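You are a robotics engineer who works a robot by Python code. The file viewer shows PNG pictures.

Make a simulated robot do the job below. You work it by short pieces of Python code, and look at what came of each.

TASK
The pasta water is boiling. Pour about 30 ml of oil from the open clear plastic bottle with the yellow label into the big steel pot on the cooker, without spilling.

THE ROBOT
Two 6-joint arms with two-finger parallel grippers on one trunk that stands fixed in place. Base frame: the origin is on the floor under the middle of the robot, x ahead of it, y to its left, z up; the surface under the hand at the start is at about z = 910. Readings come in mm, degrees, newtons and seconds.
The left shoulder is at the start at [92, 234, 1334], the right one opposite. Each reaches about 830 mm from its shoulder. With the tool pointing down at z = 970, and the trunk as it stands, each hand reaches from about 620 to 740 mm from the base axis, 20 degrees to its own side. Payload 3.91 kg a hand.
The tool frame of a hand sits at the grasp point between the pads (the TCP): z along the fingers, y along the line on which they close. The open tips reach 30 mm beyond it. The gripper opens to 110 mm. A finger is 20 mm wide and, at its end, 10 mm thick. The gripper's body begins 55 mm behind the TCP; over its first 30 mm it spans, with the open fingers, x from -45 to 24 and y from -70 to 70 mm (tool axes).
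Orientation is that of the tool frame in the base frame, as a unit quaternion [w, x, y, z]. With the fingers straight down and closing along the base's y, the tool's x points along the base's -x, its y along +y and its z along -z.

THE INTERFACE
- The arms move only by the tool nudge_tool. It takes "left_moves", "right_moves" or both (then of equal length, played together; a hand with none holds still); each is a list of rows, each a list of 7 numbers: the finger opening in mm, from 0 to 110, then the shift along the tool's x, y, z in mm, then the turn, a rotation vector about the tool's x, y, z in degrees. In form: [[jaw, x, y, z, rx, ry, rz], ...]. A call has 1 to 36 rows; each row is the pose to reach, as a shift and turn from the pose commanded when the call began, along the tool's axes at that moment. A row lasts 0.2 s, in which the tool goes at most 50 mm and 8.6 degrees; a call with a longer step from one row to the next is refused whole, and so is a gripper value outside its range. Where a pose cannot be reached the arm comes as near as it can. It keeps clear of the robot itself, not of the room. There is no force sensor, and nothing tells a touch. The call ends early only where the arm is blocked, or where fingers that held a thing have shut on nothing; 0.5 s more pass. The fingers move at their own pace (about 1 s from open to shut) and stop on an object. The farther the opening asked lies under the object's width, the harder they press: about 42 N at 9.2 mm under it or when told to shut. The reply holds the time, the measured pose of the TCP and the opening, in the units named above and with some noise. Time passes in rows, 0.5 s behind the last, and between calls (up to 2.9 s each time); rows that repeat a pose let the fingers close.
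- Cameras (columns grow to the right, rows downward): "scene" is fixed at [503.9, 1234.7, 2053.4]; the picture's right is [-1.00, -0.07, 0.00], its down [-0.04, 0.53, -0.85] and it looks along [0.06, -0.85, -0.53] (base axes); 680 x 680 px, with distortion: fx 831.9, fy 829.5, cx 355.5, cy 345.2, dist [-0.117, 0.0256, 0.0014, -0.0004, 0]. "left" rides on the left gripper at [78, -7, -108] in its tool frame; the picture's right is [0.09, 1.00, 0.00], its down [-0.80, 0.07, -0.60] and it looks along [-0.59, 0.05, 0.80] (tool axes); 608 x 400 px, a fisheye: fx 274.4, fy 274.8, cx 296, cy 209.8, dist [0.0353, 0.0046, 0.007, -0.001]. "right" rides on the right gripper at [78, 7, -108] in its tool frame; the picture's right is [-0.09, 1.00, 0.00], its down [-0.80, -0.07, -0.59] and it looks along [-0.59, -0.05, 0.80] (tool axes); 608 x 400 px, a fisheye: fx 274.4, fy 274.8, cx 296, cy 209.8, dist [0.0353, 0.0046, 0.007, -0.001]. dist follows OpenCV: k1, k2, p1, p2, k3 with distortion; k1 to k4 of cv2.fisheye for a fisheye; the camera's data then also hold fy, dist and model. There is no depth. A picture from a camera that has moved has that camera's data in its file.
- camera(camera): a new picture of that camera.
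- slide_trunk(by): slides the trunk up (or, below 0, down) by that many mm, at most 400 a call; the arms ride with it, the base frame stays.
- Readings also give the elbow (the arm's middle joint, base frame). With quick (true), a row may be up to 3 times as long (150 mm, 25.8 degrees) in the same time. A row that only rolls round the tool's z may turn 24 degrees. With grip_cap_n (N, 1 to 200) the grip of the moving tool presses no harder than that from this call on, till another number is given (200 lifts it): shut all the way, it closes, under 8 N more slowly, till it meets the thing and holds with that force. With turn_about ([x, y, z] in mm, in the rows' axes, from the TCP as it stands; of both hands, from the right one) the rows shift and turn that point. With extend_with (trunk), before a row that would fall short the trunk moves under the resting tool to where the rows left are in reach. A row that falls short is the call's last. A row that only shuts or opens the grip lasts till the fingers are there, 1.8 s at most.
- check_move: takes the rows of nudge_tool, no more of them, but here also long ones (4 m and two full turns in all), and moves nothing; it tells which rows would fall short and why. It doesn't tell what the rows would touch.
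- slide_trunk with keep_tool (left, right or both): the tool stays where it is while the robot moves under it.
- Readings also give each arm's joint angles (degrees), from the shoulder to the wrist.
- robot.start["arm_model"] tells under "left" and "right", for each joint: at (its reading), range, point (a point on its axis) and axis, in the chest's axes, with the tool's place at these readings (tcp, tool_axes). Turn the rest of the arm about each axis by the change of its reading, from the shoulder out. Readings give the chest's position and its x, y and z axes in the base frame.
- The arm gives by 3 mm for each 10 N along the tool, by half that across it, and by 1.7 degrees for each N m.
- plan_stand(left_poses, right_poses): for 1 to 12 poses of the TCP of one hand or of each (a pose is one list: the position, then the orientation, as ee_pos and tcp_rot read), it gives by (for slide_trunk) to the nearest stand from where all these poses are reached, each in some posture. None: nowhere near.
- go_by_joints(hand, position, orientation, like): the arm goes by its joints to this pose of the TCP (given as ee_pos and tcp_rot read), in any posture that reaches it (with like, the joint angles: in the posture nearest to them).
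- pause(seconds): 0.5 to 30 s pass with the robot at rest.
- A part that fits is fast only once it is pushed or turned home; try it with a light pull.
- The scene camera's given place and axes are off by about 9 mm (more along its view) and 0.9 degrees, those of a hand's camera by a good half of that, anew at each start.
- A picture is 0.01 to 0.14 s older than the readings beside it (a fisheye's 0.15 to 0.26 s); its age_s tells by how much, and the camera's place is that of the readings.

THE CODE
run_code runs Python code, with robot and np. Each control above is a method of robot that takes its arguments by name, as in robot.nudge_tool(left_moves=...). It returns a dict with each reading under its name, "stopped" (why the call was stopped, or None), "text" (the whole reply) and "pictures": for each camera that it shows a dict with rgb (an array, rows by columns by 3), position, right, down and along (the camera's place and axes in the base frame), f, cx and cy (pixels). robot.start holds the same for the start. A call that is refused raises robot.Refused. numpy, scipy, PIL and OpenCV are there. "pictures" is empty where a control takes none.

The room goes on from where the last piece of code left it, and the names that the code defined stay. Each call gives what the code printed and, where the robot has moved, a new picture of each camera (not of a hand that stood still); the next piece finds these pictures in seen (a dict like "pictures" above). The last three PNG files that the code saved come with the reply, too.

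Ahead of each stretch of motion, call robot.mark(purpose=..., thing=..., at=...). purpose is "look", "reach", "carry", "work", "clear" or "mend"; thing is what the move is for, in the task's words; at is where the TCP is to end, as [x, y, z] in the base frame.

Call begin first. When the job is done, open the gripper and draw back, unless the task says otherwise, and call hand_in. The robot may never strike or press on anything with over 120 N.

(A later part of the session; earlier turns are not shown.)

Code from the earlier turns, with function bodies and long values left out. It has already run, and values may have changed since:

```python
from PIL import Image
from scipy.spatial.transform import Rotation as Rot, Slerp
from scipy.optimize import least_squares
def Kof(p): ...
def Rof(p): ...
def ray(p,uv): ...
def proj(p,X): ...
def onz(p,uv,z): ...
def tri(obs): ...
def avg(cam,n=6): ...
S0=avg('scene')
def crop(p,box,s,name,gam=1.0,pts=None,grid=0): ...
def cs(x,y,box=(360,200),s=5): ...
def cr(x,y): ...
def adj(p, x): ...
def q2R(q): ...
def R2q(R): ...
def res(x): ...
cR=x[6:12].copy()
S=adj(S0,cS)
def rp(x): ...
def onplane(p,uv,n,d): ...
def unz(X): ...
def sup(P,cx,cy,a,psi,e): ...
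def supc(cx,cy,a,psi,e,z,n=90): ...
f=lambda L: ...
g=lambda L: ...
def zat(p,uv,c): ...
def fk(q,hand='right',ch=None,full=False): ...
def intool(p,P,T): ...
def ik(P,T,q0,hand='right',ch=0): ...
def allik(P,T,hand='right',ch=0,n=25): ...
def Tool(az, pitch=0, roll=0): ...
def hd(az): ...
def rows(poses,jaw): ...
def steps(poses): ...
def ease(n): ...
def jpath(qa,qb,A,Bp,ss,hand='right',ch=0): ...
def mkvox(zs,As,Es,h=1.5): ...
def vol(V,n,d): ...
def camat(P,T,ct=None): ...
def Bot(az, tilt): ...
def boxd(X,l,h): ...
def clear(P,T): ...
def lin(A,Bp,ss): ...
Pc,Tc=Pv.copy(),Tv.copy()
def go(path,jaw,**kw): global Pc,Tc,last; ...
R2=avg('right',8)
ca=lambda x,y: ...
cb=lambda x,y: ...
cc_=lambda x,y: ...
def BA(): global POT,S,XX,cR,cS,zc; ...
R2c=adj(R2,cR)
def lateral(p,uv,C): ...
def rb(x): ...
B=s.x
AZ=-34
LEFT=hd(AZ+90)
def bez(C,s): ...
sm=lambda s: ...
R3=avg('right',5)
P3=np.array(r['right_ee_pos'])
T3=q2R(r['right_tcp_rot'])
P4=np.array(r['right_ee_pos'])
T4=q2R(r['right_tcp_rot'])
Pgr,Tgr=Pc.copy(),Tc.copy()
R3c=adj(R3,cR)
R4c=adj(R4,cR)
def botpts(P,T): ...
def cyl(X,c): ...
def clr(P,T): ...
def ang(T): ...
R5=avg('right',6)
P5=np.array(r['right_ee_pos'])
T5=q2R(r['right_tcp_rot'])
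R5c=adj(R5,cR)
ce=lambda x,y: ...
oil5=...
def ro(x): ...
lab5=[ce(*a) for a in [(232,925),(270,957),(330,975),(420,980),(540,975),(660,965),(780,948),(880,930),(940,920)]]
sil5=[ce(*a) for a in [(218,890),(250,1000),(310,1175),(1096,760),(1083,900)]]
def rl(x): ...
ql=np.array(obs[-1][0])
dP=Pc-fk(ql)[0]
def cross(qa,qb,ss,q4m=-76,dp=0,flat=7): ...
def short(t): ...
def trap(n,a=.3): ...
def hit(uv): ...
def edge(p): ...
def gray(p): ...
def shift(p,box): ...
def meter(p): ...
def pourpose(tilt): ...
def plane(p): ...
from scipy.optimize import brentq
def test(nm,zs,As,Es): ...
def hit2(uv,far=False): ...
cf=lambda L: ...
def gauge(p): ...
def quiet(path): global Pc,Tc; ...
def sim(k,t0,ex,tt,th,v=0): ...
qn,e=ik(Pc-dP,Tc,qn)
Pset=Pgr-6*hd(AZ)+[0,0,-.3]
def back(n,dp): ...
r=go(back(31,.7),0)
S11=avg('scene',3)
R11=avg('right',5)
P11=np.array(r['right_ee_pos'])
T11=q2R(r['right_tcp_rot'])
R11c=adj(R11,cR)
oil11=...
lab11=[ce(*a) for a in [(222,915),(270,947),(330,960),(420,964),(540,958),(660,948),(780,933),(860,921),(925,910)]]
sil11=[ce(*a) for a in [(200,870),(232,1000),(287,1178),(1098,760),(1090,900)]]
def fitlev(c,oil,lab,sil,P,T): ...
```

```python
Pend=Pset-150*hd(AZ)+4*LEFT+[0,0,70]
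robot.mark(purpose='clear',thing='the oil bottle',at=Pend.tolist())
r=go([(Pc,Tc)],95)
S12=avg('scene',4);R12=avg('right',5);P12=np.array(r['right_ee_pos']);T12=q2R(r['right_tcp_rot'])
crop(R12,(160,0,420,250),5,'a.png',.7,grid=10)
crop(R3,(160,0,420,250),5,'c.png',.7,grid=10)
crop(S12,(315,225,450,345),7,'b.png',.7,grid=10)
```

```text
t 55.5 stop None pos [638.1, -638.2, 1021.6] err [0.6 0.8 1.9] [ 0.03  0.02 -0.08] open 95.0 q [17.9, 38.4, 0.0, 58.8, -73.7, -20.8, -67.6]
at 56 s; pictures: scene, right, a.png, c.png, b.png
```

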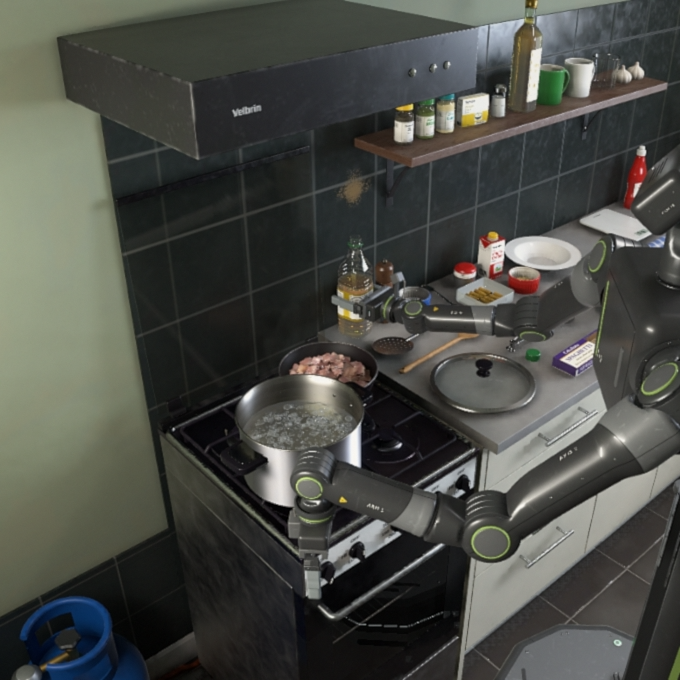

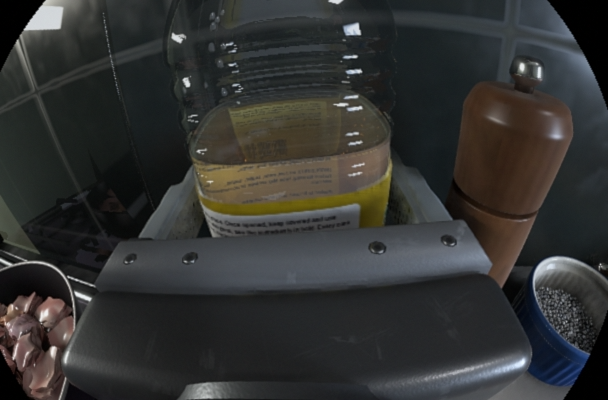

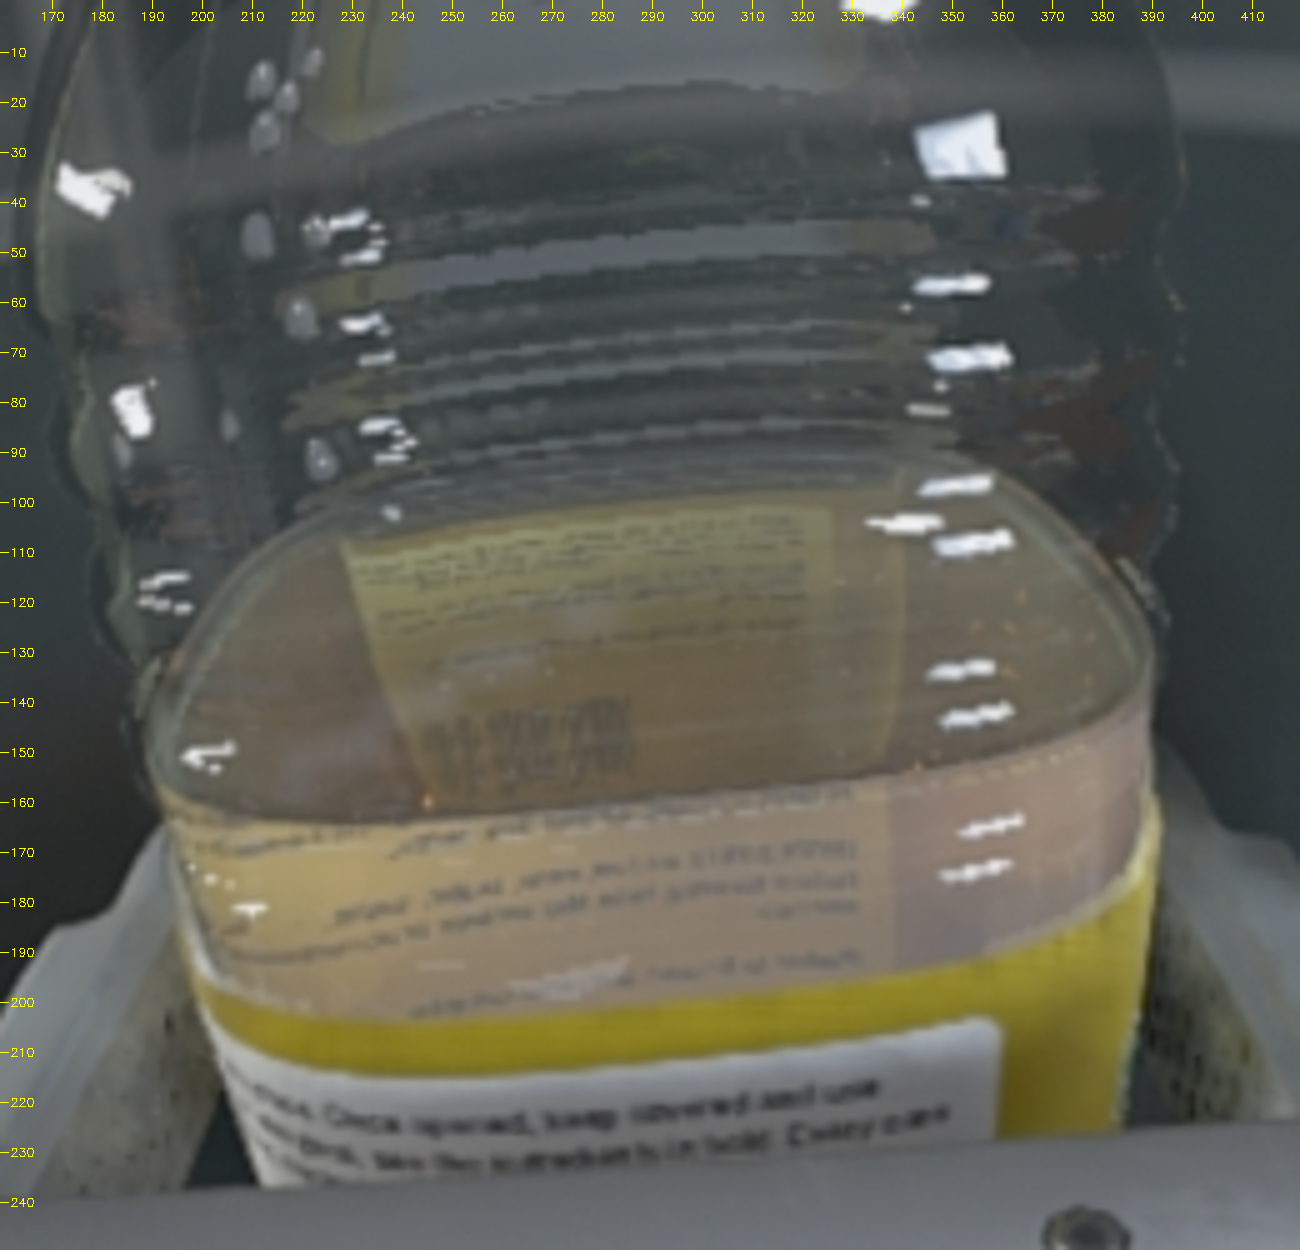

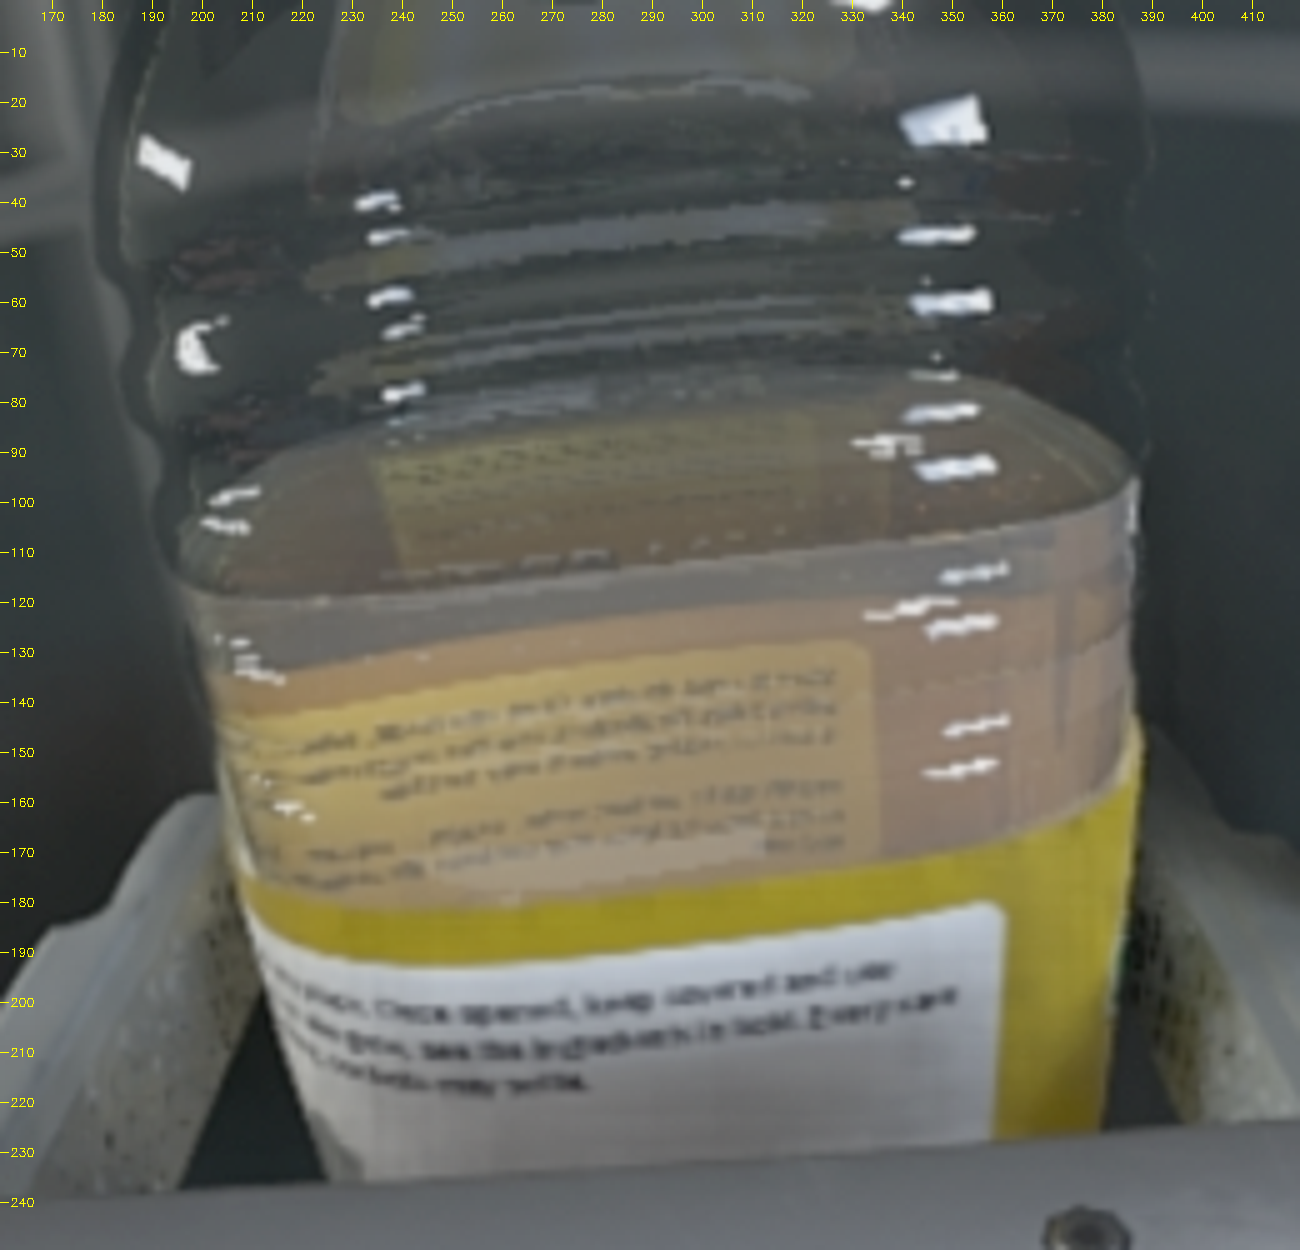

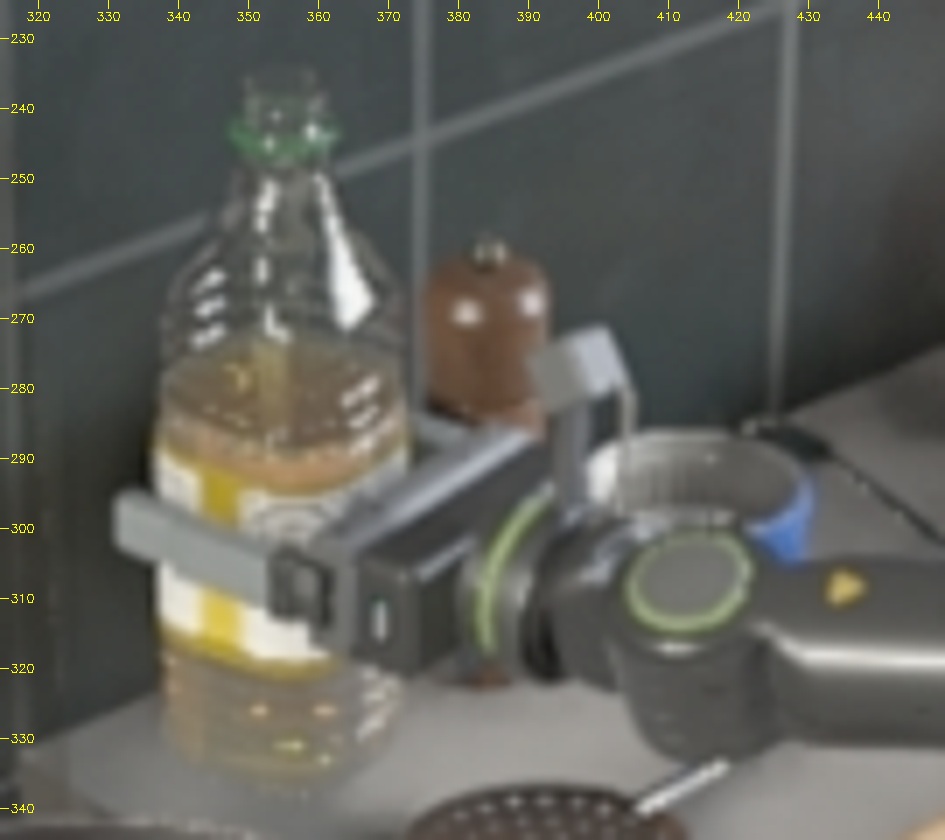

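```python
P0_=Pc.copy()
r=go([(bez([P0_,P0_-60*hd(AZ)+1.5*LEFT,P0_-110*hd(AZ)+3*LEFT+[0,0,20],Pend],s),Tc) for s in ease(10)],95)
S13=avg('scene',5);R13=avg('right',6)
R12c=adj(R12,cR)
oil12=[ce(*a) for a in [(152,775),(190,805),(260,820),(380,820),(520,808),(660,796),(800,782),(940,763),(1040,742),(1110,715),(1150,665),(1125,585),(1060,510),(1000,472),(940,455),(800,450),(650,458),(520,472),(400,492),(320,518),(245,570),(175,665)]]
lab12=[ce(*a) for a in [(215,1020),(265,1052),(340,1072),(440,1078),(560,1072),(680,1061),(800,1046),(900,1030),(980,1018)]]
sil12=[ce(*a) for a in [(190,975),(222,1075),(260,1183),(1161,830),(1148,980)]]
oil3=[ce(*a) for a in [(178,575),(215,594),(280,600),(400,593),(520,582),(650,570),(800,556),(940,540),(1040,521),(1110,495),(1137,467),(1090,425),(1030,392),(970,374),(830,364),(650,374),(520,388),(400,408),(330,428),(260,458),(195,515)]]
lab3=[ce(*a) for a in [(258,920),(295,947),(350,962),(440,966),(560,960),(680,950),(800,935),(900,917),(985,902)]]
sil3=[ce(*a) for a in [(240,885),(275,1000),(330,1178),(1143,735),(1130,900)]]
fitlev(R3c,oil3,lab3,sil3,P3,T3);fitlev(R12c,oil12,lab12,sil12,P12,T12)
Image.fromarray(np.hstack([(255*(p['rgb'][90:240,250:370]/255.)**.7).astype(np.uint8) for p in (R2,R13)])).resize((240*6,150*6),Image.BICUBIC).save('a.png')
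a=S0['rgb'].astype(float);b=S13['rgb'].astype(float);Image.fromarray(np.hstack([S13['rgb'],np.clip(abs(a-b*a.mean()/b.mean())*4,0,255).astype(np.uint8)])).save('b.png')
```

```text
t 58.5 stop None pos [515.4, -552.7, 1089.5] err [ 0.1 -0.9 -0.2] [-0.13 -0.18  0.03] open 95.0 q [-6.2, 44.1, 0.0, 106.0, -40.3, -43.9, -97.7]
oil [ 646.729 -646.529  -31.943 1068.984] [48.479  0.742  7.132] 0.7264074633673874 label [21.475  1.387  8.015] 0.17133337001844448
oil [ 628.585 -632.441  -34.816 1062.641] [ 41.045   0.597 -11.092] 1.9621345022012686 label [19.085  0.629 -4.446] 0.1380462958277629
at 59 s; pictures: scene, right, a.png, b.png
```

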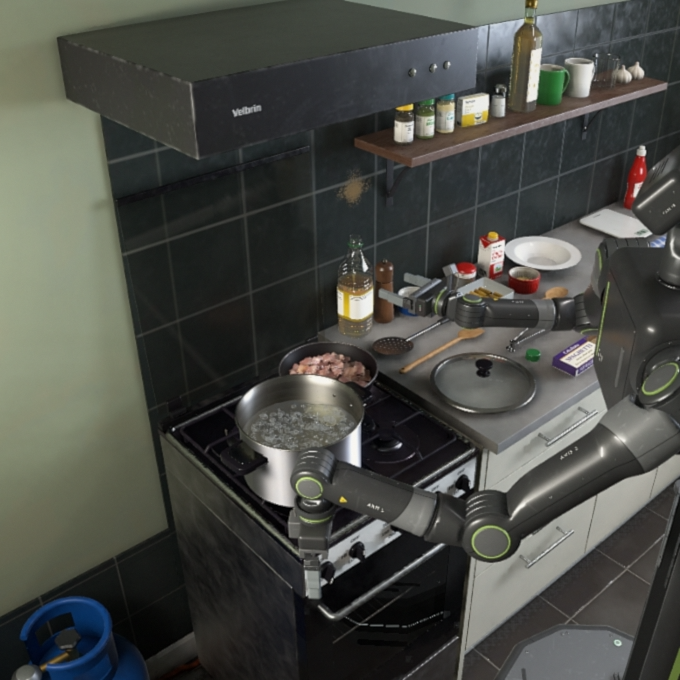

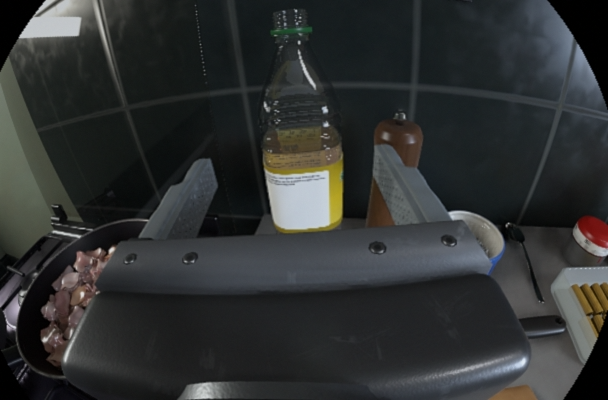

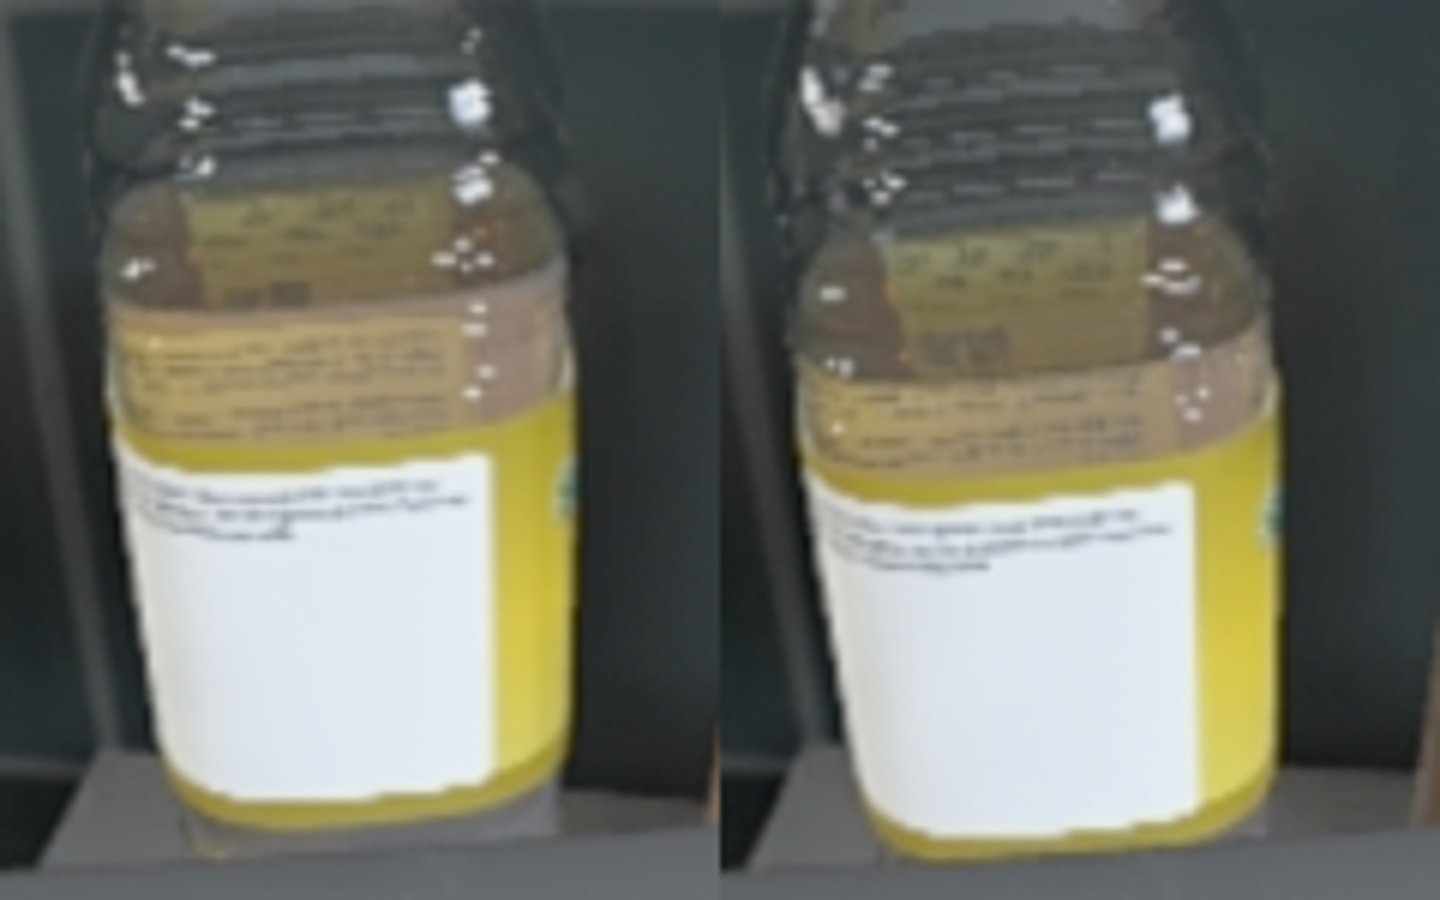

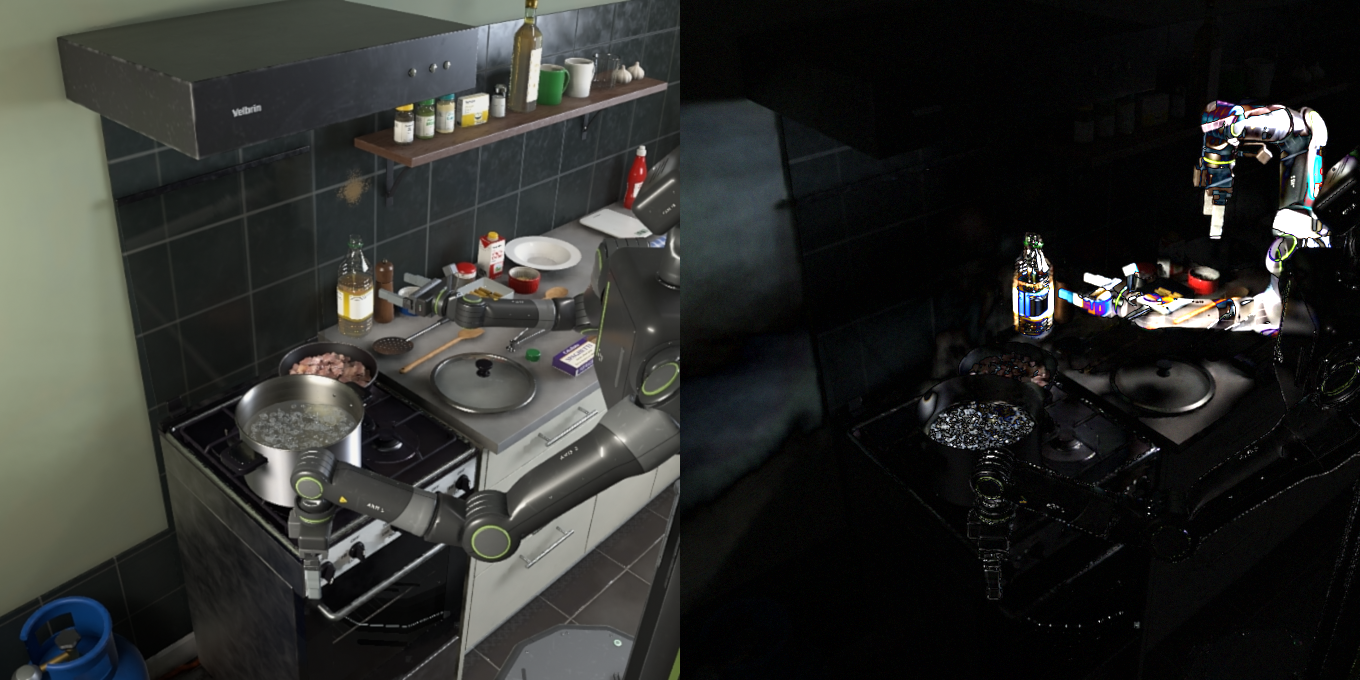

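```python
R13c=adj(R13,cR)
ring=tri([(S,(355.1,243.4)),(R13c,(291.5,31))])[0];print('bottle moved',ring-XX['ring'])
c13=B[:2]+(ring-XX['ring'])[:2]
def lev(c,uv,cen,psi,a):
    return np.array([brentq(lambda z:sup(onz(c,[u,u],z),*cen,a,psi,3.1)[0],zat(c,u,cen)[2],1120) for u in uv])
A=lambda L:[cs(x,y,(250,90),6) for x,y in L];Bf=lambda L:[cs(x-720,y,(250,90),6) for x,y in L]
o0=lev(R2c,A([(200,309),(300,306),(400,298)]),B[:2],-28,38.5);l0=lev(R2c,A([(200,473),(300,471),(400,463)]),B[:2],-28,39.7)
o1=lev(R13c,Bf([(900,381),(1000,378),(1100,369)]),c13,-31,38.5);l1=lev(R13c,Bf([(900,505),(1000,502),(1100,494)]),c13,-31,39.7)
d=(o0-l0).mean()-(o1-l1).mean();print(o0,l0,o1,l1,'drop',d,'ml',d*5.25)
```

```text
bottle moved [-12.473  11.221  -1.4  ]
[1068.932 1068.758 1068.611] [1041.079 1041.353 1041.179] [1059.539 1059.315 1059.177] [1038.807 1039.082 1038.777] drop 7.10893190965885 ml 37.32189252570896
at 59 s; pictures: none, as the robot has not moved
```

Request:
hand_in()

```text
Handed in.
```

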